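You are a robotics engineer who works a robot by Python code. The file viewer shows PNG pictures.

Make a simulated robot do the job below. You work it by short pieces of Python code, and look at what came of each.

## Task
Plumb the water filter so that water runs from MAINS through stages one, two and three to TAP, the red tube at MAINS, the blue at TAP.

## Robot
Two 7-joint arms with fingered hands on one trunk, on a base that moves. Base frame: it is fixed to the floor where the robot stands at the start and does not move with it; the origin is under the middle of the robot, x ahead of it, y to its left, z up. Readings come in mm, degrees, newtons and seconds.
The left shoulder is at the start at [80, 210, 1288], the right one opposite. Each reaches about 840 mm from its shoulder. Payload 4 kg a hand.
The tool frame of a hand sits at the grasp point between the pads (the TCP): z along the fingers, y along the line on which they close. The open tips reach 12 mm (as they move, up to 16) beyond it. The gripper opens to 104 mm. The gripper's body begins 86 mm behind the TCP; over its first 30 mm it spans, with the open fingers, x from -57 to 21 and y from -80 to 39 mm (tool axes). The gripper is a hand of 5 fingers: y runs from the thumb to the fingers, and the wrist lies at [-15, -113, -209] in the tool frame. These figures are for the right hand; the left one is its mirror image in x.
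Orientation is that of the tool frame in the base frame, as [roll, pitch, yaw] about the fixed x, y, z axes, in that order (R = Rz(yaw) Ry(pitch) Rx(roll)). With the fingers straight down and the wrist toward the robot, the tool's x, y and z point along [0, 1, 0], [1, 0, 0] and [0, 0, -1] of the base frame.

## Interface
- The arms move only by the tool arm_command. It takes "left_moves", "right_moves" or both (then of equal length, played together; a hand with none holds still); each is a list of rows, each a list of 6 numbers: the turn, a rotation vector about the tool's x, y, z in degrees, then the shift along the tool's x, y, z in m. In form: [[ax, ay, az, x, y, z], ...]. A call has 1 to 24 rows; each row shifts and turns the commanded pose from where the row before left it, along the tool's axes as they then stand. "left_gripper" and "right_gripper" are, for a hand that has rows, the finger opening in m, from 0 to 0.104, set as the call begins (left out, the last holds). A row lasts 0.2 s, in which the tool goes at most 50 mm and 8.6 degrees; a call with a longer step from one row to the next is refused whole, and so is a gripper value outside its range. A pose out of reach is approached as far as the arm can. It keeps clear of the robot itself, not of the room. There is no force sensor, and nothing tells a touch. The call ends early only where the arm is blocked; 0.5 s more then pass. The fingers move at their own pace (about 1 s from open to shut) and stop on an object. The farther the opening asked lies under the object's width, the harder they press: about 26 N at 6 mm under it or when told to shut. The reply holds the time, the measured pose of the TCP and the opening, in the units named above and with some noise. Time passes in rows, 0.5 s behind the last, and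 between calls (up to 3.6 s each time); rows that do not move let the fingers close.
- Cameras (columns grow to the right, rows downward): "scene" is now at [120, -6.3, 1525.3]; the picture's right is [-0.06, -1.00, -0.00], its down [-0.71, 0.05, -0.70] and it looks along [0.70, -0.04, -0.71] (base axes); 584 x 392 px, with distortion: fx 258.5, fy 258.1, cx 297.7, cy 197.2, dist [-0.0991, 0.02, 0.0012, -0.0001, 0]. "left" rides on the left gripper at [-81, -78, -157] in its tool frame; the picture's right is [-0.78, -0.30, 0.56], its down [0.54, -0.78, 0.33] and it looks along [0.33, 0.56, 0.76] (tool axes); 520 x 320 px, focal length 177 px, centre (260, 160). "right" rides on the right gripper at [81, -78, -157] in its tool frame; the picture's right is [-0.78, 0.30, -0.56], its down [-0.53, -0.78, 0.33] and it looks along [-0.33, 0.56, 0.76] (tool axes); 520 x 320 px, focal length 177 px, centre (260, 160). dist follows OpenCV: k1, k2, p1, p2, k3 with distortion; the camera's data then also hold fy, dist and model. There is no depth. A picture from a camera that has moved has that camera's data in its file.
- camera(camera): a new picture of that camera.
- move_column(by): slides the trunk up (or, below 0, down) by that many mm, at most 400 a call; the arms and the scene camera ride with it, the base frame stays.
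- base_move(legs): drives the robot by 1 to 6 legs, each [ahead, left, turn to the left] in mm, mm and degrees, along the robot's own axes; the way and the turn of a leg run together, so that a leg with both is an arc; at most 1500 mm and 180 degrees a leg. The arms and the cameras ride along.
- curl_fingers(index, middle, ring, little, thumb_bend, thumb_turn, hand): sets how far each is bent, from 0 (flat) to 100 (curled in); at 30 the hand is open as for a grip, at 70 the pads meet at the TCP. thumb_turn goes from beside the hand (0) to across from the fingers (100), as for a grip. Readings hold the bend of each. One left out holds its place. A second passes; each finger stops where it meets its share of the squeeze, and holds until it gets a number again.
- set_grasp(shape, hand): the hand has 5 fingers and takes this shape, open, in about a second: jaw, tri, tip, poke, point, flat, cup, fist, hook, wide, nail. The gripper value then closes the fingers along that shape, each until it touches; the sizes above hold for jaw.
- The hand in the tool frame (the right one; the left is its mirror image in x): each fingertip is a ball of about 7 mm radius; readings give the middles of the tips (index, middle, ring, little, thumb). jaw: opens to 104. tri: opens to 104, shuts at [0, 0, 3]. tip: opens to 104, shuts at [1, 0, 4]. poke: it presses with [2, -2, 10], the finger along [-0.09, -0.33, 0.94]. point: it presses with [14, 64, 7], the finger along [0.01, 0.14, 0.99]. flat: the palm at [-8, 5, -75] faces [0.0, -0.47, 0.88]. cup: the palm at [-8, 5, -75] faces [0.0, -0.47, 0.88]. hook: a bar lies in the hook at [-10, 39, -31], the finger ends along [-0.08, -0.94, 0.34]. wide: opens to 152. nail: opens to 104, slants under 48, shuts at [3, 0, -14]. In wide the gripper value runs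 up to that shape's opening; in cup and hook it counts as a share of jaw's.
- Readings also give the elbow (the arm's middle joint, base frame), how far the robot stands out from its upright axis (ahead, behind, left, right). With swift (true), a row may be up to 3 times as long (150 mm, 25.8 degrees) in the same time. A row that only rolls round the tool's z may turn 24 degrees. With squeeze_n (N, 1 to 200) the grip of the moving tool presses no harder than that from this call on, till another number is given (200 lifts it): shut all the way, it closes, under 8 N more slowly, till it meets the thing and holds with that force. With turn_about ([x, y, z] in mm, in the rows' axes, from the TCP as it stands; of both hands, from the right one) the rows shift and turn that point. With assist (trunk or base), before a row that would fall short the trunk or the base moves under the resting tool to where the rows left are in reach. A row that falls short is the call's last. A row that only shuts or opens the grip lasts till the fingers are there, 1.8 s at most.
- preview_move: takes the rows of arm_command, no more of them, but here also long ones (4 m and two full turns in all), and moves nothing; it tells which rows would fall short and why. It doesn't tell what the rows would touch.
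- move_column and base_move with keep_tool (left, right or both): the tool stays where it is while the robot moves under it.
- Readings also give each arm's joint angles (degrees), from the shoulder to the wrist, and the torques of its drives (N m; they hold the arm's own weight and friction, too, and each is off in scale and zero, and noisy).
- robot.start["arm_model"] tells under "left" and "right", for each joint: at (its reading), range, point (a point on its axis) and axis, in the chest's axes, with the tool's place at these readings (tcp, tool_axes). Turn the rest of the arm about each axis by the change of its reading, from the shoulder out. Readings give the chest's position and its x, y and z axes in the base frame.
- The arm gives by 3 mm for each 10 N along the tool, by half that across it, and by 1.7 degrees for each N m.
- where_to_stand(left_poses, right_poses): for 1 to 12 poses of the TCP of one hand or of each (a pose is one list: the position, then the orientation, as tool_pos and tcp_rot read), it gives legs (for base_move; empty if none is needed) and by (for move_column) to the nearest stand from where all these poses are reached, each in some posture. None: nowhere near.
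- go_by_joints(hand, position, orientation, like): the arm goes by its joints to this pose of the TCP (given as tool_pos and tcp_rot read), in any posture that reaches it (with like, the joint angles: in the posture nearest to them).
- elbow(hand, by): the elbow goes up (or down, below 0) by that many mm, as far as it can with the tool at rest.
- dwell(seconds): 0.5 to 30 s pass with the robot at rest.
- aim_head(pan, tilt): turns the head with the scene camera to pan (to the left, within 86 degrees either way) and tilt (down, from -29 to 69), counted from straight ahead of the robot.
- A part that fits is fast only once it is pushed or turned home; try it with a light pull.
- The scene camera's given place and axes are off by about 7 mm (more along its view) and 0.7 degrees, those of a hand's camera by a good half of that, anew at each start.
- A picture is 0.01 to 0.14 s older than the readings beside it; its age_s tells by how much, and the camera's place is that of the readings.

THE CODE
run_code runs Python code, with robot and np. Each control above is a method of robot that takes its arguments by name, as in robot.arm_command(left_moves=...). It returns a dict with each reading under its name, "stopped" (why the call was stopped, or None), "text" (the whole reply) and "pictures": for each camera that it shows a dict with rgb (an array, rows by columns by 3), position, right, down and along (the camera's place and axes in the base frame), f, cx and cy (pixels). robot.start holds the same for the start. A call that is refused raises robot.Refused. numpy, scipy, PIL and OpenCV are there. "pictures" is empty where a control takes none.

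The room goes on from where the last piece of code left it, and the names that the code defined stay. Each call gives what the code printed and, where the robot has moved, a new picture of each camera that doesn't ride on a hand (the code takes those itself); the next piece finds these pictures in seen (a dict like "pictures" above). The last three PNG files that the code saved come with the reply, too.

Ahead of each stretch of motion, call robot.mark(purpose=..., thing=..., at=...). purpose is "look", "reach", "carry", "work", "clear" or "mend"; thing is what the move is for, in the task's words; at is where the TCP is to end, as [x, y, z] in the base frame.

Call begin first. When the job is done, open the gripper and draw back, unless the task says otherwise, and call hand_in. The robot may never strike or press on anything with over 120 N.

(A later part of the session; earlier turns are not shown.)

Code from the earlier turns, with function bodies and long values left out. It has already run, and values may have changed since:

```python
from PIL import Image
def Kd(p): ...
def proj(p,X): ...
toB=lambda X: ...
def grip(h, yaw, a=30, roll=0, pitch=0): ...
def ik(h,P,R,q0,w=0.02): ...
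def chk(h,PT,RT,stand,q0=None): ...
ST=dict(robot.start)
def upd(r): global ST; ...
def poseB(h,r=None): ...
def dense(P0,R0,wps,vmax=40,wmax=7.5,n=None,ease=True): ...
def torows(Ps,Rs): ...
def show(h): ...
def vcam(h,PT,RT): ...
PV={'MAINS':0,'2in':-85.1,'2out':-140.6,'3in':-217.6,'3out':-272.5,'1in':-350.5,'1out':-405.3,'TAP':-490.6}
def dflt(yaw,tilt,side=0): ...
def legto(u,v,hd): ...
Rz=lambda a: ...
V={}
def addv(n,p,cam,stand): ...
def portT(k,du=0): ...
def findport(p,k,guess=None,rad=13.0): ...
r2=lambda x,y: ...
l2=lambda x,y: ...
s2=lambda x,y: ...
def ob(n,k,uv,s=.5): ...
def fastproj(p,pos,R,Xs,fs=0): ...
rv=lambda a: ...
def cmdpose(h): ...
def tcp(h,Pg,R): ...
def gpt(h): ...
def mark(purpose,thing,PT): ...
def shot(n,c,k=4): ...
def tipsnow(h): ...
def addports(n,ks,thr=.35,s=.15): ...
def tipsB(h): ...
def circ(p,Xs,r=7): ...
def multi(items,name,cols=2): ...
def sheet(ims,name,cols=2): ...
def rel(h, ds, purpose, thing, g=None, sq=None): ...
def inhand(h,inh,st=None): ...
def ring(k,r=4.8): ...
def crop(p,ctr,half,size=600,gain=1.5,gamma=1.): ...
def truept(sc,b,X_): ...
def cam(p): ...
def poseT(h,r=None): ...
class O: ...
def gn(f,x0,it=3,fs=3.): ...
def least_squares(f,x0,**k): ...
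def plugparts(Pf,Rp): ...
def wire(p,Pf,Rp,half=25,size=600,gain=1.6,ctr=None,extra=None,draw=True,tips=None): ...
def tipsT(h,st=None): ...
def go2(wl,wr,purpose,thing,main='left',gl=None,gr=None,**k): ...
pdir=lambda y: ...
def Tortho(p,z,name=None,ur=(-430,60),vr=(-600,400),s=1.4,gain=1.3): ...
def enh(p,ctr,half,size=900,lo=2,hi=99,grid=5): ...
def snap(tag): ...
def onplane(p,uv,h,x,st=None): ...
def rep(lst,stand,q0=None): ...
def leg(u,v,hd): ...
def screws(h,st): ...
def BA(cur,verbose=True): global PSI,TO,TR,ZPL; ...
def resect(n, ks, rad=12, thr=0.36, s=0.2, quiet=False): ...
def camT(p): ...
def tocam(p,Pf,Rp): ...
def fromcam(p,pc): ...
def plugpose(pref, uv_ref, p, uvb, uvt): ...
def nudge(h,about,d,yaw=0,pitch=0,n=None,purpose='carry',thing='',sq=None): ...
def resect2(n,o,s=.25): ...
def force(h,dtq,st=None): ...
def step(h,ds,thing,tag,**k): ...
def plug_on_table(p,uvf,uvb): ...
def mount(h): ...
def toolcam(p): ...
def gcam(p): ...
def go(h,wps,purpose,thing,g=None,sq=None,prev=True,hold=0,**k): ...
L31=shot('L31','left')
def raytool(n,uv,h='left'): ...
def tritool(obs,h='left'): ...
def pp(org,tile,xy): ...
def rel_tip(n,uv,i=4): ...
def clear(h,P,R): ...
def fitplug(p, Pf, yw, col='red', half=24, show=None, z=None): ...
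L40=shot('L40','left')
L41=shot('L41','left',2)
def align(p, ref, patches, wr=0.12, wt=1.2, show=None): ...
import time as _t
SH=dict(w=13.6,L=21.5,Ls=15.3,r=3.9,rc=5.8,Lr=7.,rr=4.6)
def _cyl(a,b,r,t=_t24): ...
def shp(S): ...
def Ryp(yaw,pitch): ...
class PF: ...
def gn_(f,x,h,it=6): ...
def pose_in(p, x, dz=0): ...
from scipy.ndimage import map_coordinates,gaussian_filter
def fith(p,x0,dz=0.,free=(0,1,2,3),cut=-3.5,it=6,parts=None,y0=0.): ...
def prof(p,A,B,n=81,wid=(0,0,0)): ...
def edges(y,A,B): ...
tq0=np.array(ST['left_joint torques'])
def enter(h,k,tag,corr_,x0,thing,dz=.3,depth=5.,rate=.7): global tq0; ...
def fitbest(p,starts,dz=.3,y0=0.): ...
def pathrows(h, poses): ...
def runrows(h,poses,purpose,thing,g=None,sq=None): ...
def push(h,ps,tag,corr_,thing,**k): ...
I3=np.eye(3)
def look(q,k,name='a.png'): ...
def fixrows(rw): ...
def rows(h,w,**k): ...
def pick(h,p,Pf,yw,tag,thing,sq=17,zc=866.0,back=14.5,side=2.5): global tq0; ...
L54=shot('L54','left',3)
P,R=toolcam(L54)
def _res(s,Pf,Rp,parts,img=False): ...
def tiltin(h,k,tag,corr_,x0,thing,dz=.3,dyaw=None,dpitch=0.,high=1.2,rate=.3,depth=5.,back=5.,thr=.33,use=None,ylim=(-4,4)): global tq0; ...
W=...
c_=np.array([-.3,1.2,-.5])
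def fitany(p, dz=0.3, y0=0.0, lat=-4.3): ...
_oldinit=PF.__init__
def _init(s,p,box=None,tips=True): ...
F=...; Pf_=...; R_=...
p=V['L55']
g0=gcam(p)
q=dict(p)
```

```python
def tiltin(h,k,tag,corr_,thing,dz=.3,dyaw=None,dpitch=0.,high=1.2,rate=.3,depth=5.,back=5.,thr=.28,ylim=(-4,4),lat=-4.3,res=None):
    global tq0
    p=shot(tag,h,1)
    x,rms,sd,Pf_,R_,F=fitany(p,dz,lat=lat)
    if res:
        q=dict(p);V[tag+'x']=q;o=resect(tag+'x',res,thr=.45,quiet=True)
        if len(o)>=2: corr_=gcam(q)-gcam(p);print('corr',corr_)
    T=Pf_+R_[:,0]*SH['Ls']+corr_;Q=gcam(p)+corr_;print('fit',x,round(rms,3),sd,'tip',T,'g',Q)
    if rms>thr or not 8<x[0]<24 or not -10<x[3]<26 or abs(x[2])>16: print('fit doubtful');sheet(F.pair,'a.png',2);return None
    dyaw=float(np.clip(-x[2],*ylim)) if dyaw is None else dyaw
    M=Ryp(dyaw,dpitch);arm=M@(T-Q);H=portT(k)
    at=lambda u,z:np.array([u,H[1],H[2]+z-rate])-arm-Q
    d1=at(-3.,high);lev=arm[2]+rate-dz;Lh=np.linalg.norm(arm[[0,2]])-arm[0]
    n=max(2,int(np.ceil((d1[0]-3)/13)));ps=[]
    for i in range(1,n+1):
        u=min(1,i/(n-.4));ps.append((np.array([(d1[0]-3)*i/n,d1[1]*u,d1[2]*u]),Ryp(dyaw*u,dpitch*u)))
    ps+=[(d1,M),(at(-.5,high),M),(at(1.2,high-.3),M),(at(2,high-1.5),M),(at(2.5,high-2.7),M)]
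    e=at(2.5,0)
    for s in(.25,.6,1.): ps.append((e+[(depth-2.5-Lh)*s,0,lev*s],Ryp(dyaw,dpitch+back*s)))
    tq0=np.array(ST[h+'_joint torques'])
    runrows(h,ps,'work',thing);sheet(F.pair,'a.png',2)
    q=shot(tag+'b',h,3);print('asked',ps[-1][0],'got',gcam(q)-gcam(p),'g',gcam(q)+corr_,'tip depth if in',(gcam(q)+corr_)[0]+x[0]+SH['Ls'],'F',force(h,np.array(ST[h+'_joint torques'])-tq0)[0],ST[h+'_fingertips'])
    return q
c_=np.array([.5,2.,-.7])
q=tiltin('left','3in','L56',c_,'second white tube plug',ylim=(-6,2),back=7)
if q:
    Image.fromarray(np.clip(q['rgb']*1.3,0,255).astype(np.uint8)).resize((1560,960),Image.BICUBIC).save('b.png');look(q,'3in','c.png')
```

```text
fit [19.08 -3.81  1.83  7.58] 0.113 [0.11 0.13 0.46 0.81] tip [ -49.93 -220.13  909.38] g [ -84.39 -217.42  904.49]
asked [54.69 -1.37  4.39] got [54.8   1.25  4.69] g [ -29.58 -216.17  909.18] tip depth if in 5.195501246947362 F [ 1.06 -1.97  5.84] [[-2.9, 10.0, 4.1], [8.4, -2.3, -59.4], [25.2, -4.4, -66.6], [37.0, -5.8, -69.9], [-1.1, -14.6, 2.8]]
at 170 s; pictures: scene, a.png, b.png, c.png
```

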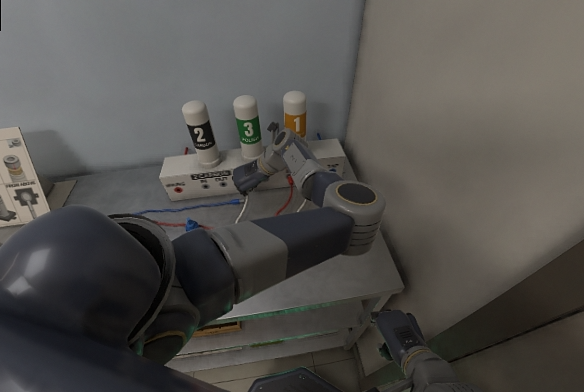

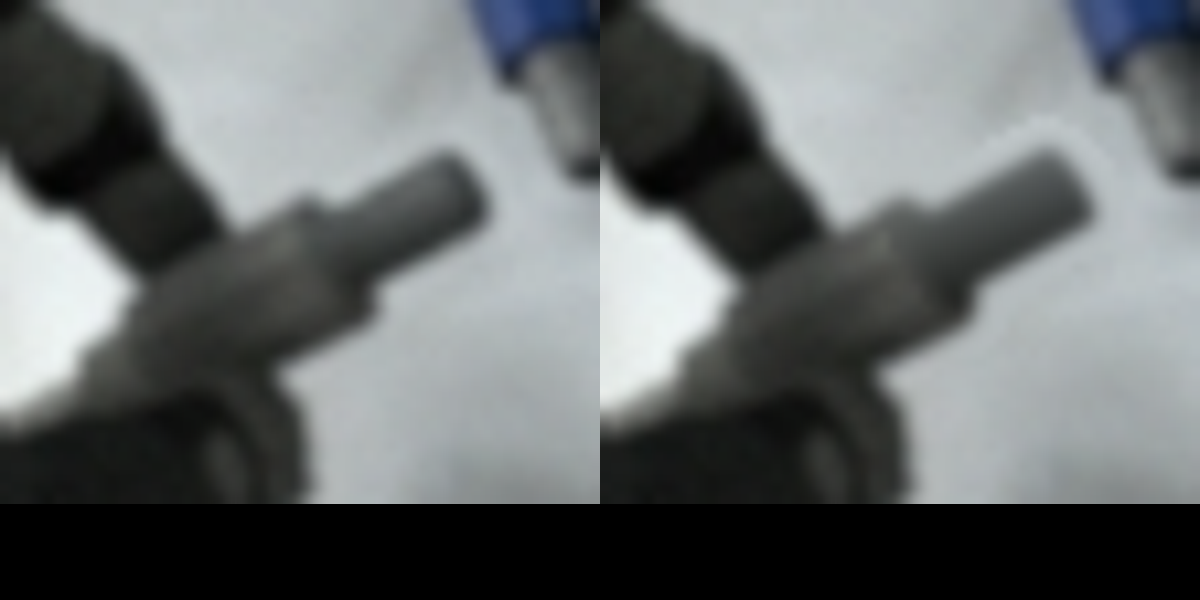

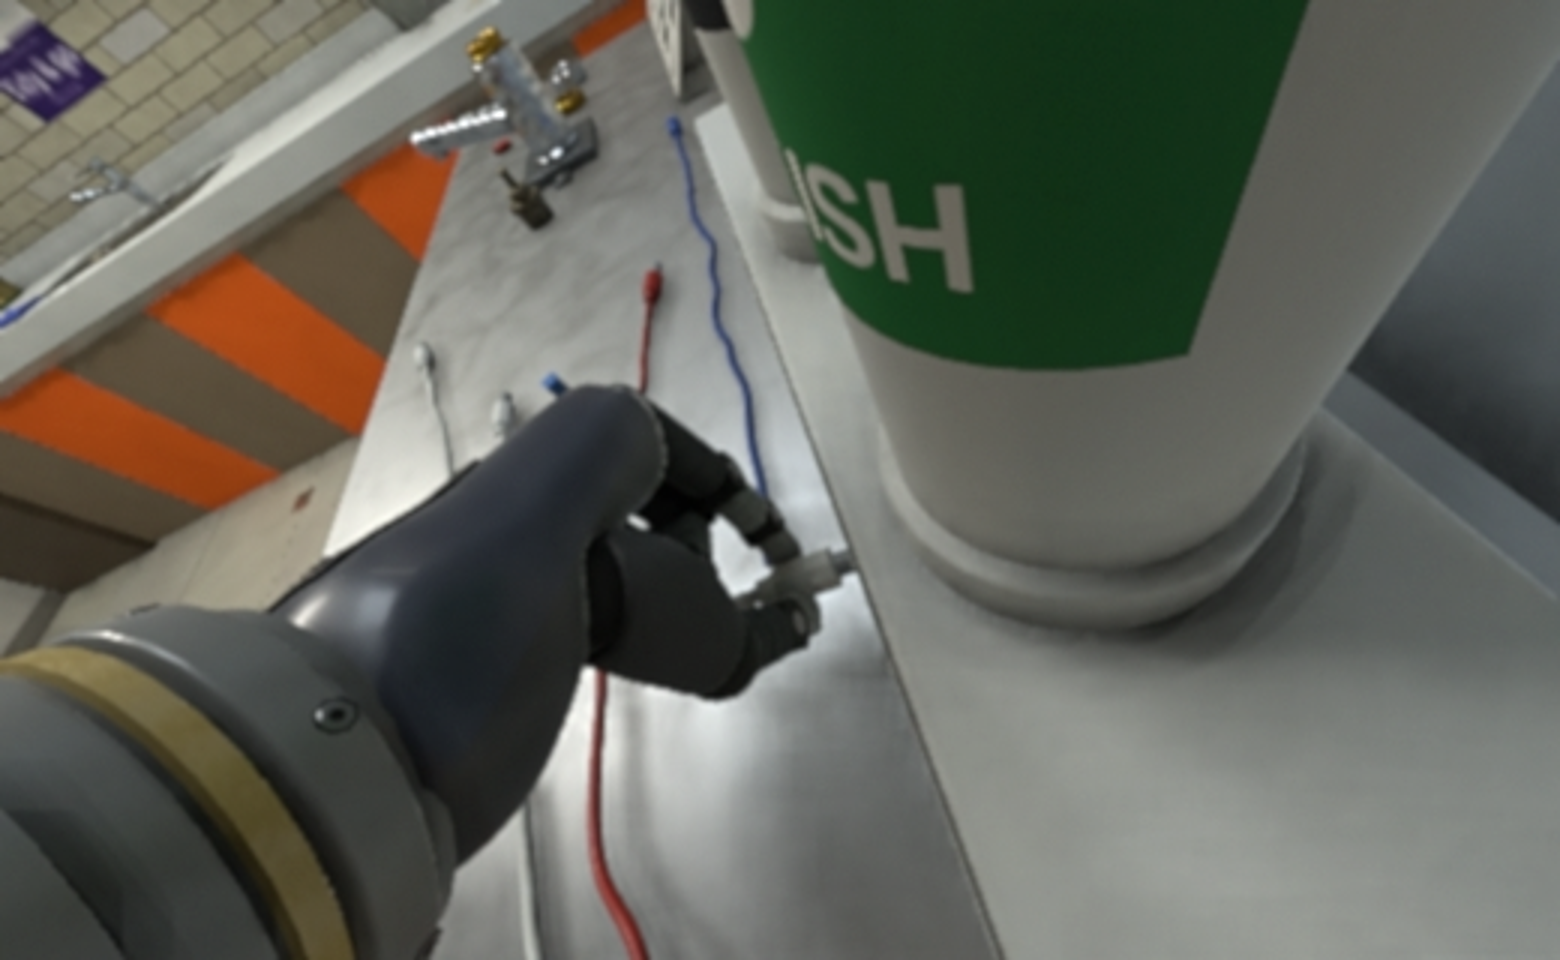

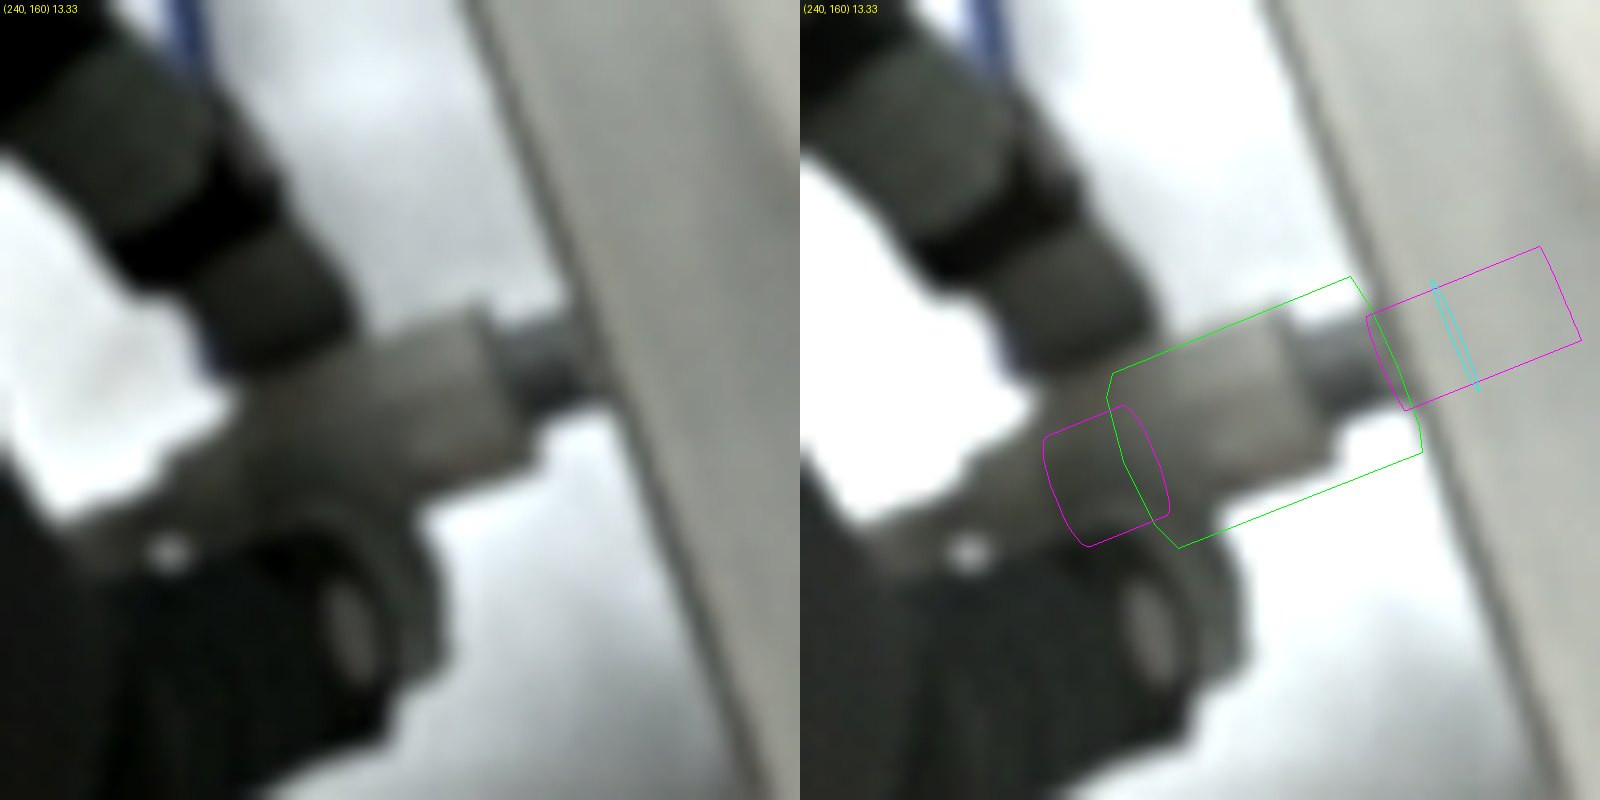

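```python
q=push('left',[((1,-1.6,-.3),Ryp(0,2)),((3,-2.8,-.5),Ryp(0,4)),((5.5,-3,-.6),Ryp(0,6)),((8,-3.1,-.6),Ryp(0,7)),((10,-3.2,-.6),Ryp(0,7))],'L57',c_,'second white tube plug')
look(q,'3in')
```

```text
L57 g [ -23.58 -219.72  908.04] F [ 5.78 -3.33  3.61] [-3.2, 10.8, 5.6] [-2.0, -13.2, 2.9] 8.7
at 172 s; pictures: scene, a.png
```

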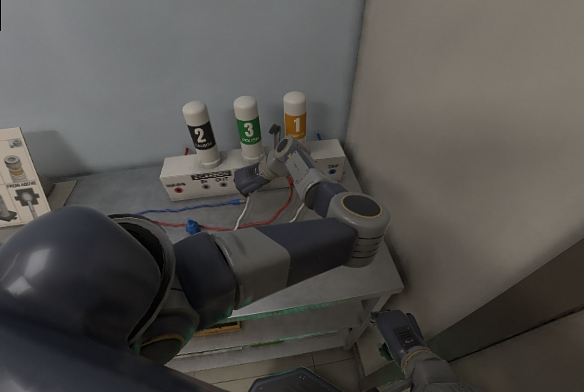

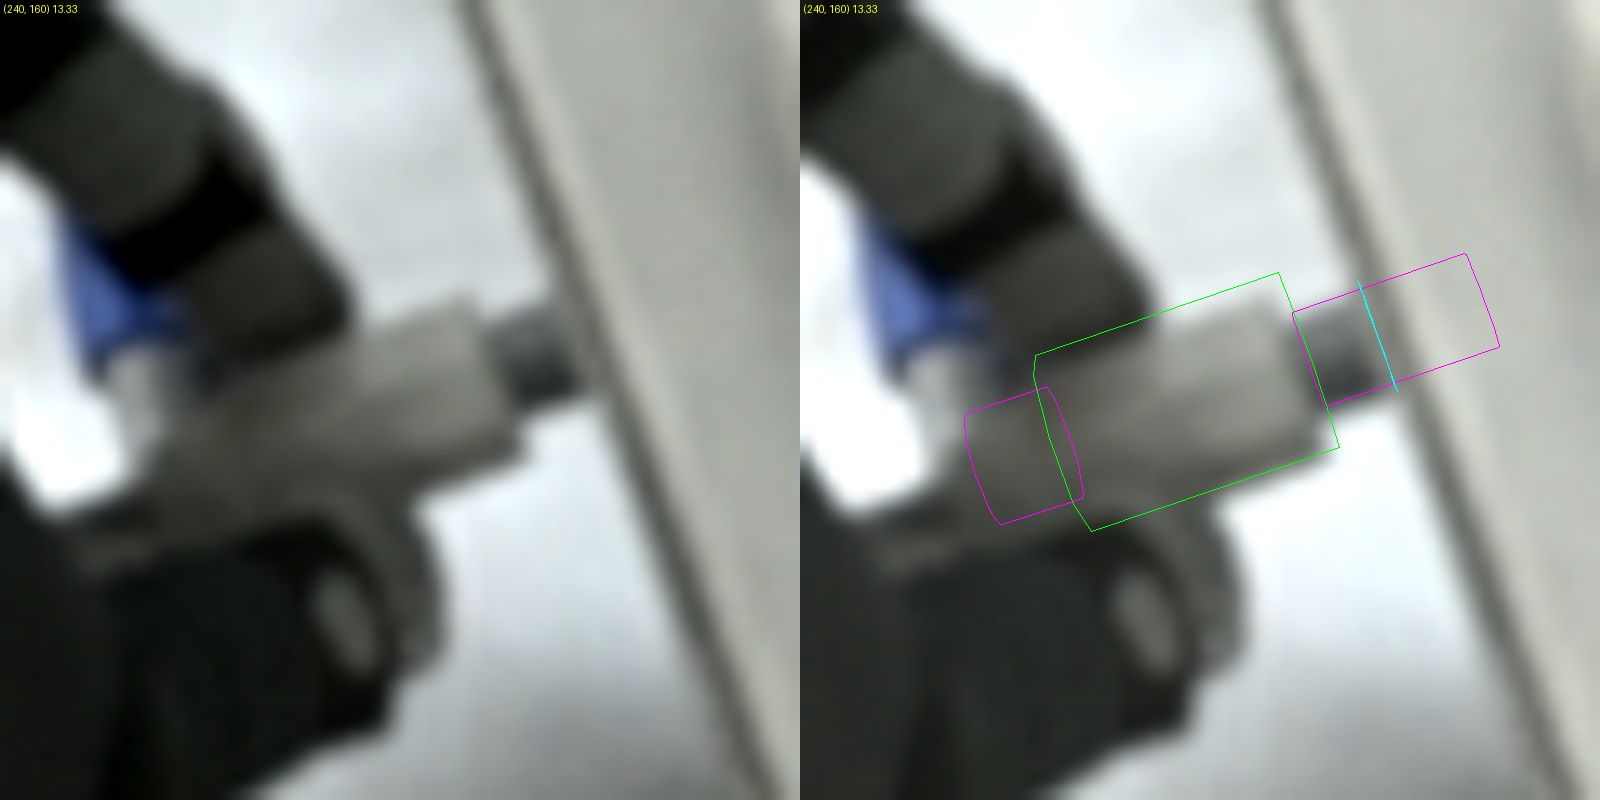

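```python
qa=push('left',[((1.6,0,0),I3),((3.2,0,0),I3)],'L58',c_,'second white tube plug')
qb=push('left',[((-3,0,0),I3),((-6.5,0,0),I3),((-9,0,0),I3),((-11,0,0),I3)],'L59',c_,'second white tube plug')
sheet([wire(q,np.array([-6,PV['3in'],909.2]),Rz(0),half=30,size=600,gain=1.8,ctr=(270,190),extra=[ring('3in')]) for q in(V['L57'],qa,qb)],'a.png',3)
Image.fromarray(np.clip(qb['rgb']*1.3,0,255).astype(np.uint8)).resize((1560,960),Image.BICUBIC).save('b.png')
```

```text
L58 g [ -20.74 -218.59  909.07] F [ 7.42 -4.45  5.16] [-3.2, 10.8, 5.6] [-1.5, -13.0, 2.0] 8.8
L59 g [ -24.24 -219.89  908.49] F [-3.99 -2.54  3.33] [-4.0, 11.1, 4.9] [-4.7, -13.9, 3.6] 8.9
at 174 s; pictures: scene, a.png, b.png
```

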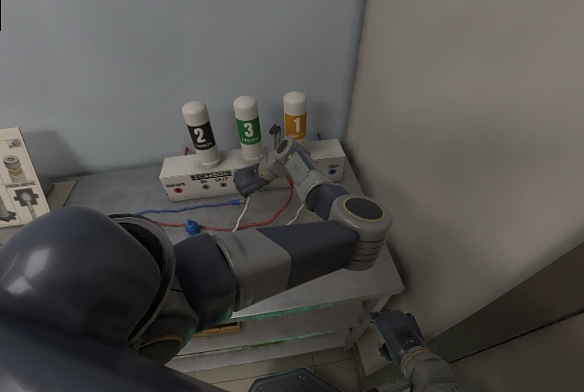

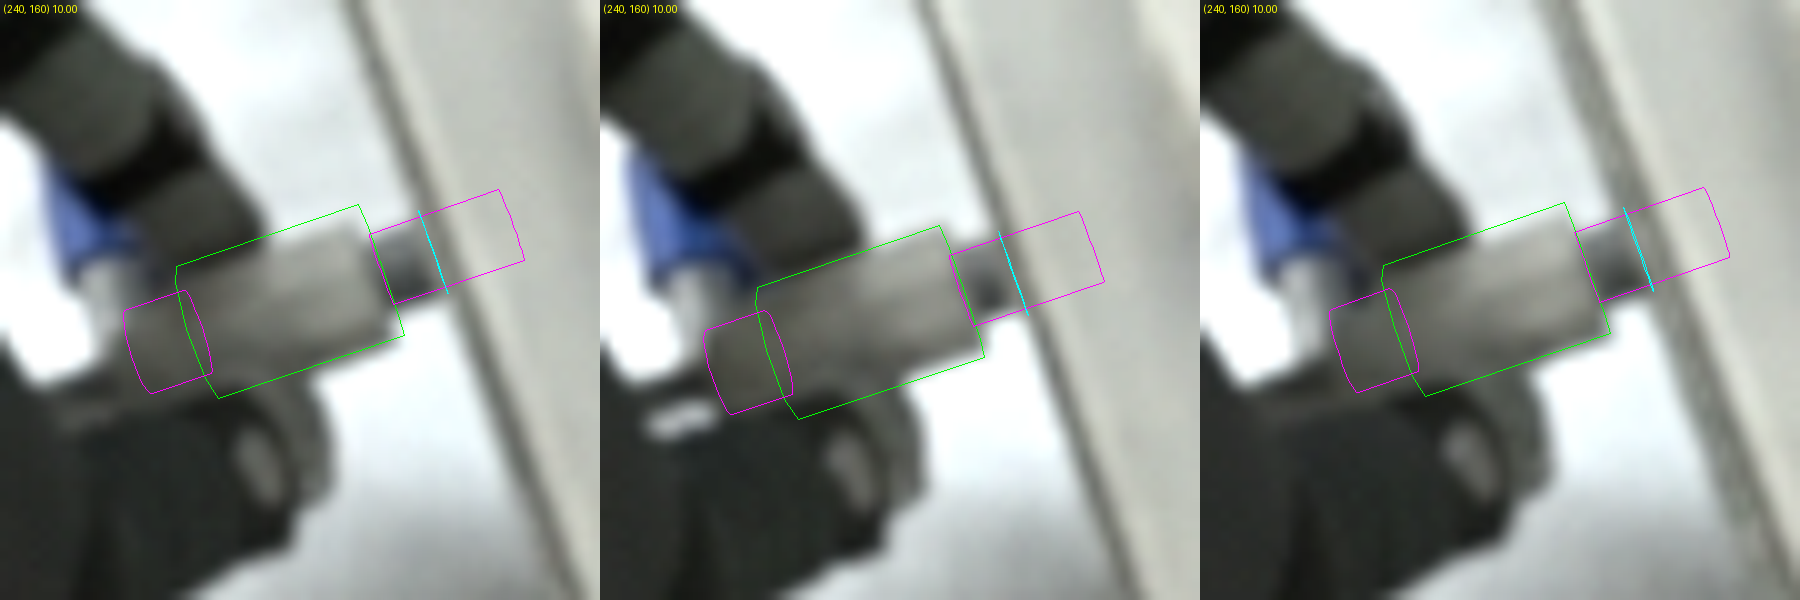

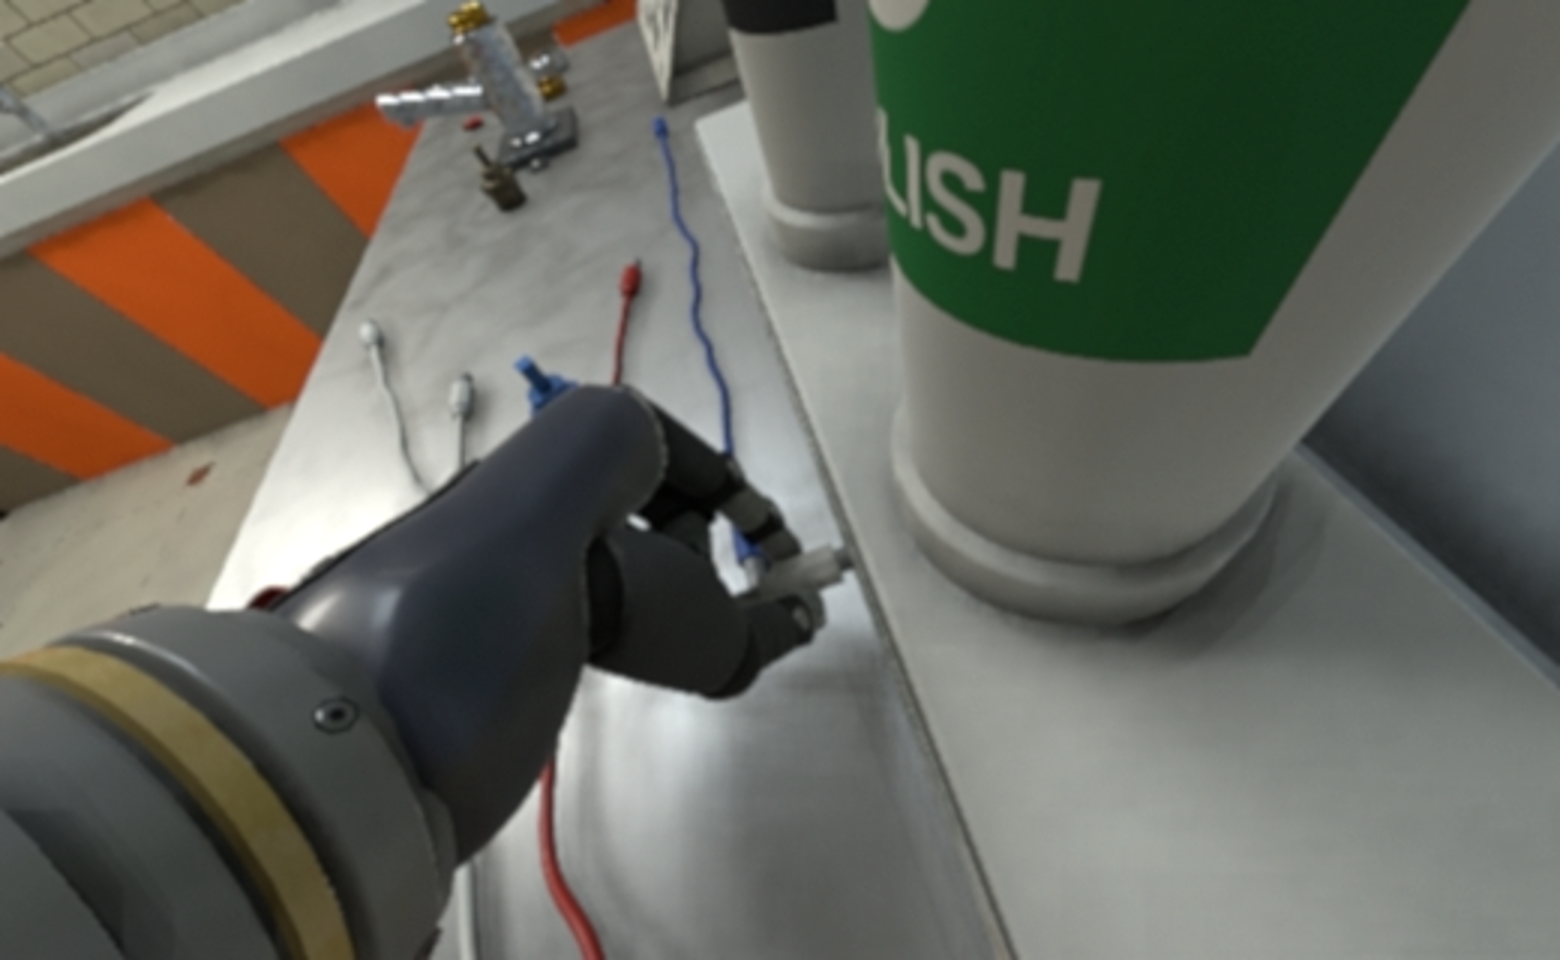

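```python
print([(r,clear('left',np.array([-20,PV['3out']+4,909.]),grip('left',0,8,r))) for r in(10,12,13,14,15,16)])
print(fitplug(V['L55x'],np.array([-42.5,-184.7,ZPL]),-90,'blue'))
W=[((-45,-215,945),grip('left',-5,18,-3),14),((-66,-185,935),grip('left',-55,11,-2),20),((-52,-170,900),grip('left',-90,7,-2),14),((-48,-170,884),grip('left',-90,7,-2),10)]
w=[(tcp('left',x[0],x[1]),)+tuple(x[1:]) for x in W]
r=robot.preview_move(left_moves=rows('left',w,n=24));print(r['text'][:300])
assert r['text'].startswith('every row')
rel('left',[(2.5,0,0),(1.5,0,0)],'clear','second white tube plug')
go('left',W,'reach','blue tube plug',g=33,hold=2,wmax=8)
L60=shot('L60','left');resect('L60',['MAINS','2in','2out','3out'],thr=.4)
Image.fromarray(np.clip(L60['rgb']*1.5,0,255).astype(np.uint8)).resize((1560,960),Image.BICUBIC).save('b.png')
print(gcam(L60),ST['left_fingertips'])
Pf,yw=fitplug(L60,np.array([-42.5,-184.7,ZPL]),-90,'blue')
sheet([wire(L60,Pf,Rz(yw),half=35,size=800,gain=2.5,tips='left'),enh(L60,proj(cam(L60),toB(Pf)),35,800)],'a.png')
```

```text
[(10, np.float64(11.2)), (12, np.float64(17.9)), (13, np.float64(20.1)), (14, np.float64(16.8)), (15, np.float64(13.4)), (16, np.float64(10.0))]
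fit [ -42.54 -181.69  -90.06] 0.253
(array([ -42.54, -181.69,  867.87]), np.float64(-90.06451971330873))
every row is in reach
left fingertips at the last pose, as now bent (base frame): [[1058.0, -339.0, 885.0], [1039.0, -322.0, 946.0], [1034.0, -305.0, 951.0], [1029.0, -293.0, 954.0], [1033.0, -343.0, 886.0]]
pinch [ -22.78 -221.43  907.93] moved [ 1.42 -0.56 -0.5 ] turn [-0.   0.1  0.1] open 8.9 stopped None tq [-0.38, 17.18, -5.72, 1.34, -0.88, 0.23, 0.1]
20 rows; pinch [ -49.26 -172.69  883.95] err [-1.28 -2.68 -0.06] rot err [-0.16 -0.22 -0.29] open 35.4 q [-1.9, 24.9, 56.7, 96.7, -2.9, -74.3, -17.5] elb [-432. -229.  974.]
  L60 MAINS [130.25 204.21] [-9.54 -7.56] 0.51
  L60 2in [191.79 182.64] [5.73 0.08] 0.67
  L60 2out [227.63 161.29] [7.12 0.46] 0.84
  L60 3out [323.02  96.25] [-0.78  0.61] 0.21
L60 e [ 0.03  0.04  0.    0.49 -0.36 -0.3 ] ['3out']
[ -49.64 -173.23  884.86] [[-1.2, 24.6, 3.6], [8.9, -4.3, -47.8], [24.8, -7.7, -56.6], [35.8, -8.1, -62.9], [-0.5, -25.0, 3.3]]
fit [ -43.05 -184.96  -90.97] 0.086
at 182 s; pictures: scene, b.png, a.png
```

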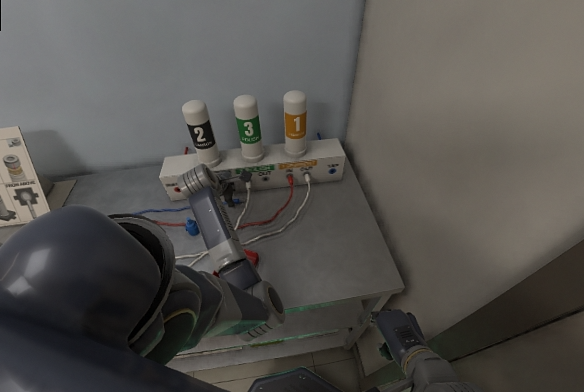

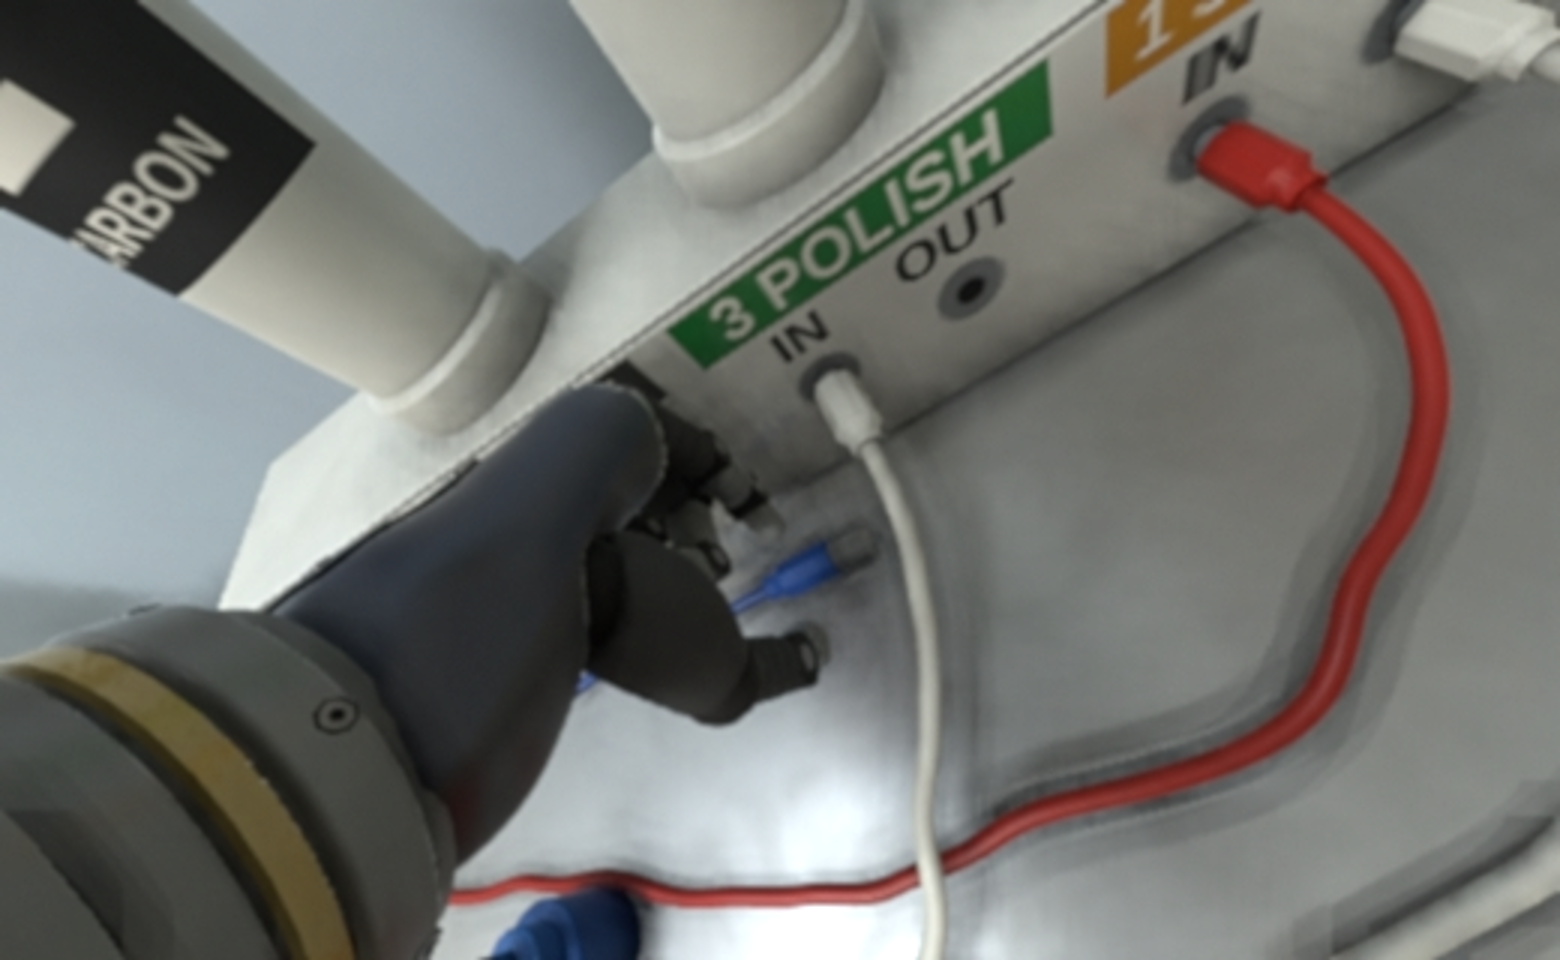

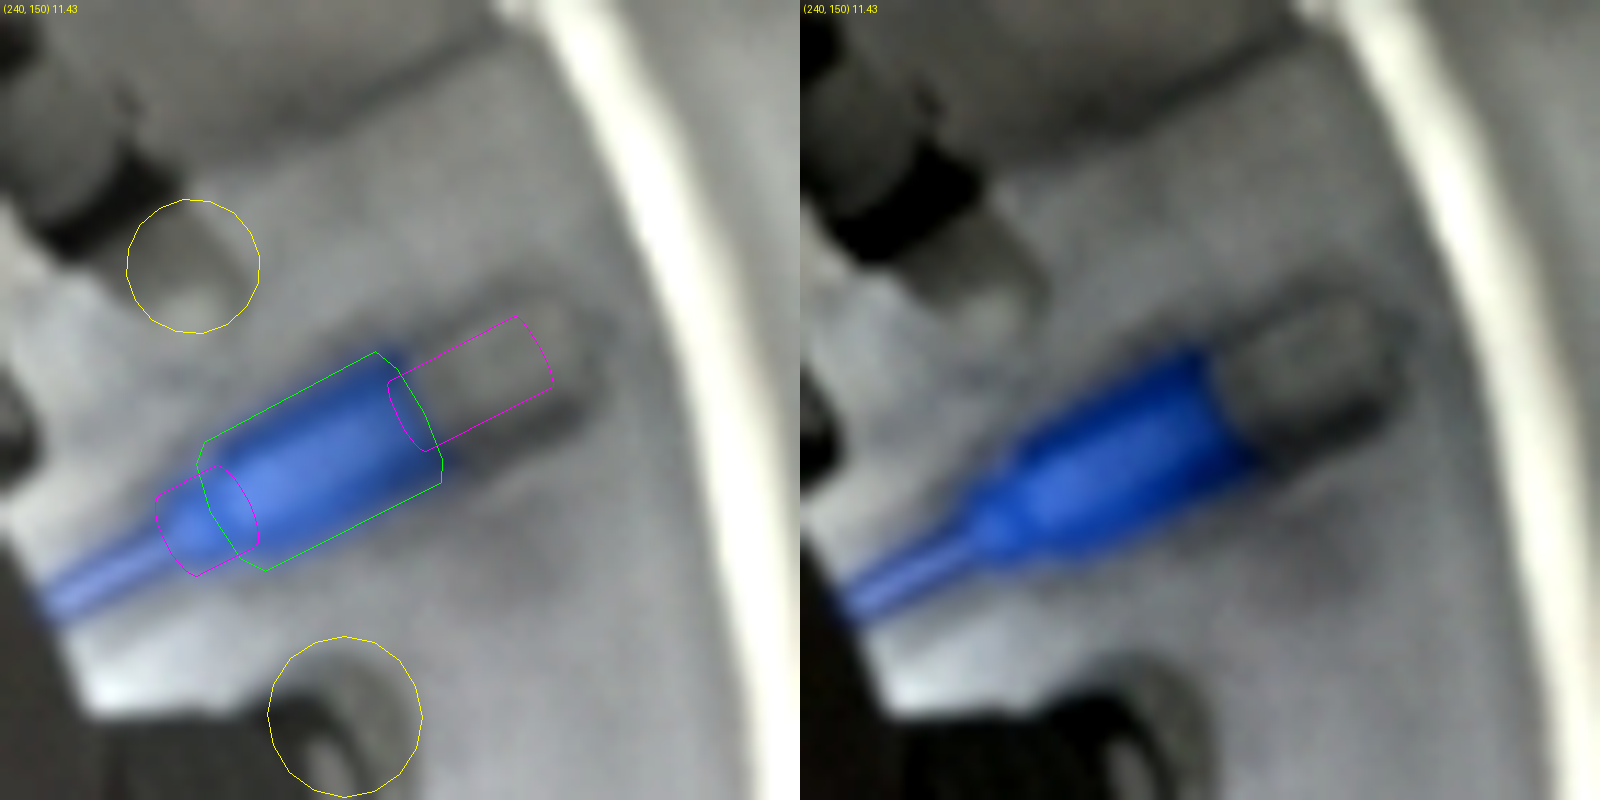

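```python
def pick(h,p,Pf,yw,tag,thing,sq=16,zc=866.2,back=13.,side=2.5):
    global tq0
    tq0=np.array(ST[h+'_joint torques'])
    s=1 if h=='left' else -1
    tgt=np.r_[(Pf-back*pdir(yw)+s*side*pdir(yw+90))[:2],zc];d=tgt-gcam(p)
    P,R=toolcam(p);a=R@np.array([-s,0,0]);dy=yw-np.degrees(np.arctan2(a[1],a[0]));dy=(dy+180)%360-180
    print('d',d,'dyaw',dy)
    n=max(2,int(np.ceil((-d[2]-5)/7)),int(np.ceil(abs(dy)/6)));ps=[]
    for i in range(1,n+1):
        u=min(1,i/(n-.5));ps.append(((d[0]*u,d[1]*u,(d[2]+5)*i/n),Rz(dy*u)))
    ps+=[(d+[0,0,2],Rz(dy)),(d,Rz(dy))]
    runrows(h,ps,'reach',thing)
    print('down',gpt(h),force(h,np.array(ST[h+'_joint torques'])-tq0)[0])
    rel(h,[(0,0,0),(0,0,0),(0,0,.4),(0,0,.4),(0,0,0),(0,0,0)],'reach',thing,g=0,sq=sq)
    q=shot(tag,h,3);P,R=toolcam(q)
    print('shut',gcam(q),np.array(ST[h+'_fingertips'])[[0,4]]@R.T+P,ST[h+'_fingertips'],ST[h+'_bend'],force(h,np.array(ST[h+'_joint torques'])-tq0)[0])
    return q
Pf=np.array([-43,-186.8,ZPL]);yw=-91
L61=pick('left',L60,Pf,yw,'L61','blue tube plug',side=-3.5)
sheet([enh(L61,(270,190),25,800),enh(L40,(270,190),25,800)],'a.png')
```

```text
d [  3.37  -0.51 -18.66] dyaw -0.3649117205713992
down [ -45.56 -172.97  867.74] [ 3.97 -0.87 -8.27]
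pinch [ -45.95 -172.28  868.94] moved [-0.38  0.69  1.2 ] turn [ 0.    0.1  -0.51] open 9.9 stopped None tq [1.0, 8.25, -1.07, 6.18, -0.1, 0.49, -0.06]
shut [ -45.76 -174.07  868.78] [[ -37.67 -175.65  868.56]
 [ -61.7  -174.95  869.05]] [[-1.4, 8.1, 4.2], [8.5, -3.8, -56.3], [24.5, -7.1, -64.2], [36.3, -5.9, -69.4], [-1.2, -15.9, 2.8]] [69.0, 99.0, 100.0, 100.0, 64.0, 100.0] [ 3.2   0.41 -6.22]
at 185 s; pictures: scene, a.png
```

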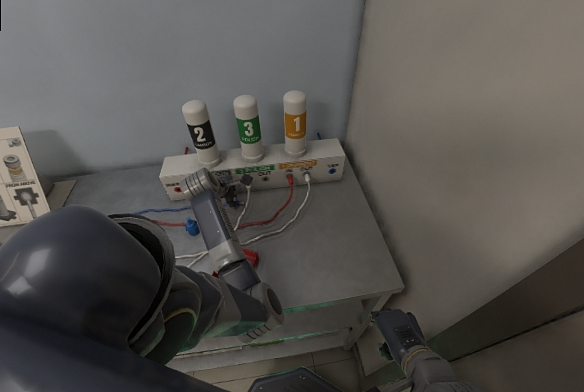

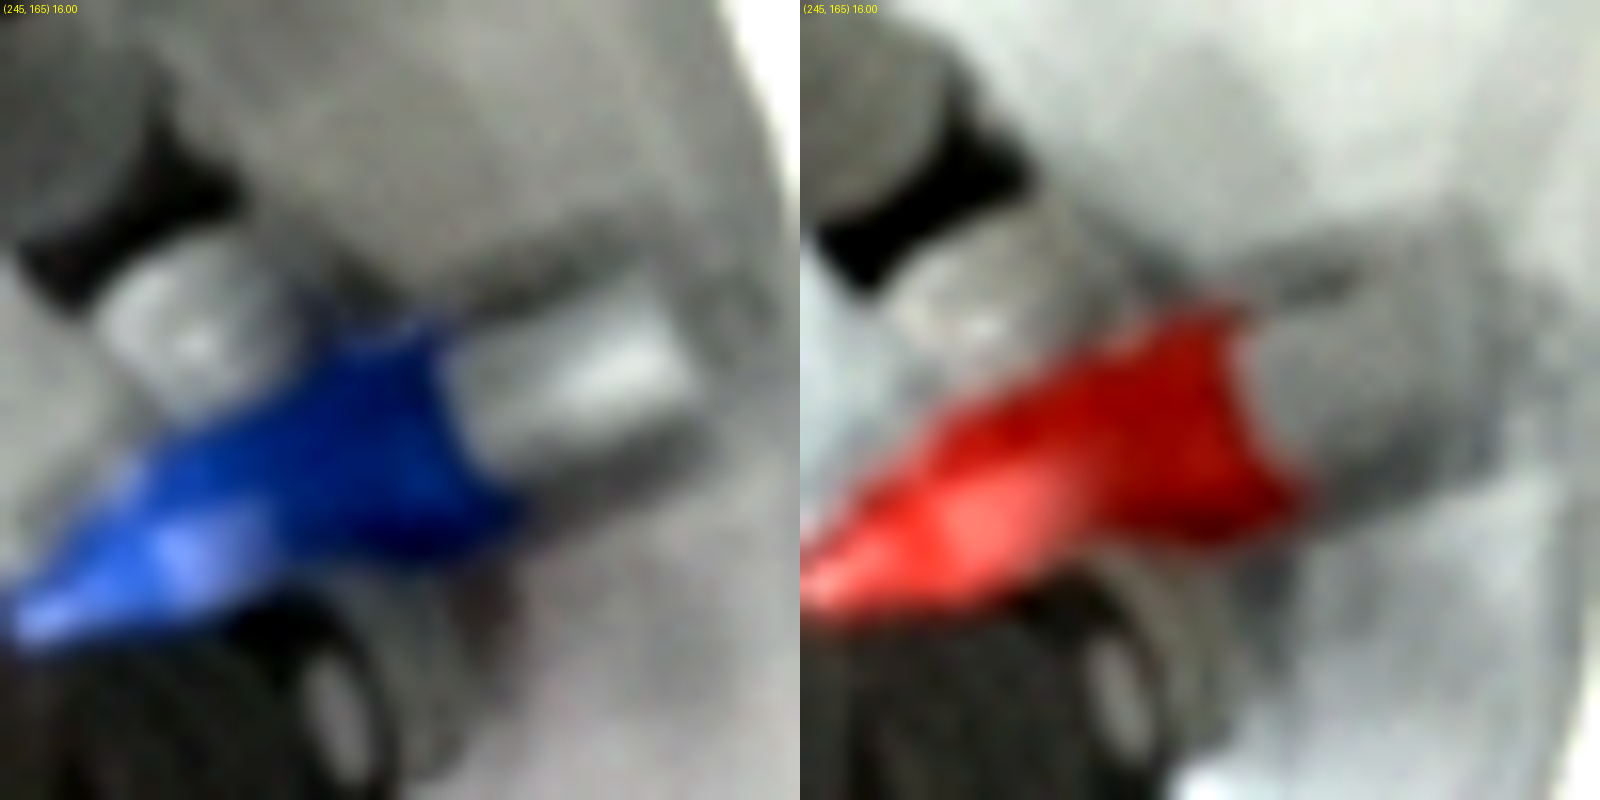

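```python
P0=gpt('left')
W=[(P0+[-2,0,15],poseT('left')[1],7),((-60,-174,928),grip('left',-84,7,0),17),((-78,-228,938),grip('left',-48,7,4),24),((-74,-270,920),grip('left',-10,8,11),20),((-52,PV['3out']+4,908),grip('left',2,8,13),12)]
go('left',W,'carry','blue tube plug',wmax=8)
c_=np.array([.3,1.3,-.7])
q=tiltin('left','3out','L62',c_,'blue tube plug',dz=1.,ylim=(-3,3),back=6)
p=V['L62'];Image.fromarray(np.clip(p['rgb']*1.3,0,255).astype(np.uint8)).resize((1560,960),Image.BICUBIC).save('b.png')
if q: look(q,'3out','c.png')
```

```text
19 rows; pinch [ -49.27 -273.45  905.05] err [ 2.72  1.31 -2.95] rot err [ 0.02 -0.16  0.34] open 10.2 q [-15.3, 53.0, 56.4, 69.6, -67.5, -95.9, 94.0] elb [-387. -340. 1061.]
fit [14.22 -5.26 -3.85  6.71] 0.114 [0.1  0.09 0.29 0.99] tip [ -21.06 -280.75  910.36] g [ -50.71 -273.49  905.86]
asked [25.39  0.42  2.32] got [23.75  0.7   1.02] g [ -26.97 -272.8   906.88] tip depth if in 2.957194937291014 F [ 1.51 -1.21  1.51] [[0.1, 9.6, 4.2], [9.2, -3.3, -58.7], [25.2, -4.1, -65.3], [36.4, -7.2, -71.5], [-1.2, -15.9, 2.8]]
at 192 s; pictures: scene, a.png, b.png, c.png
```

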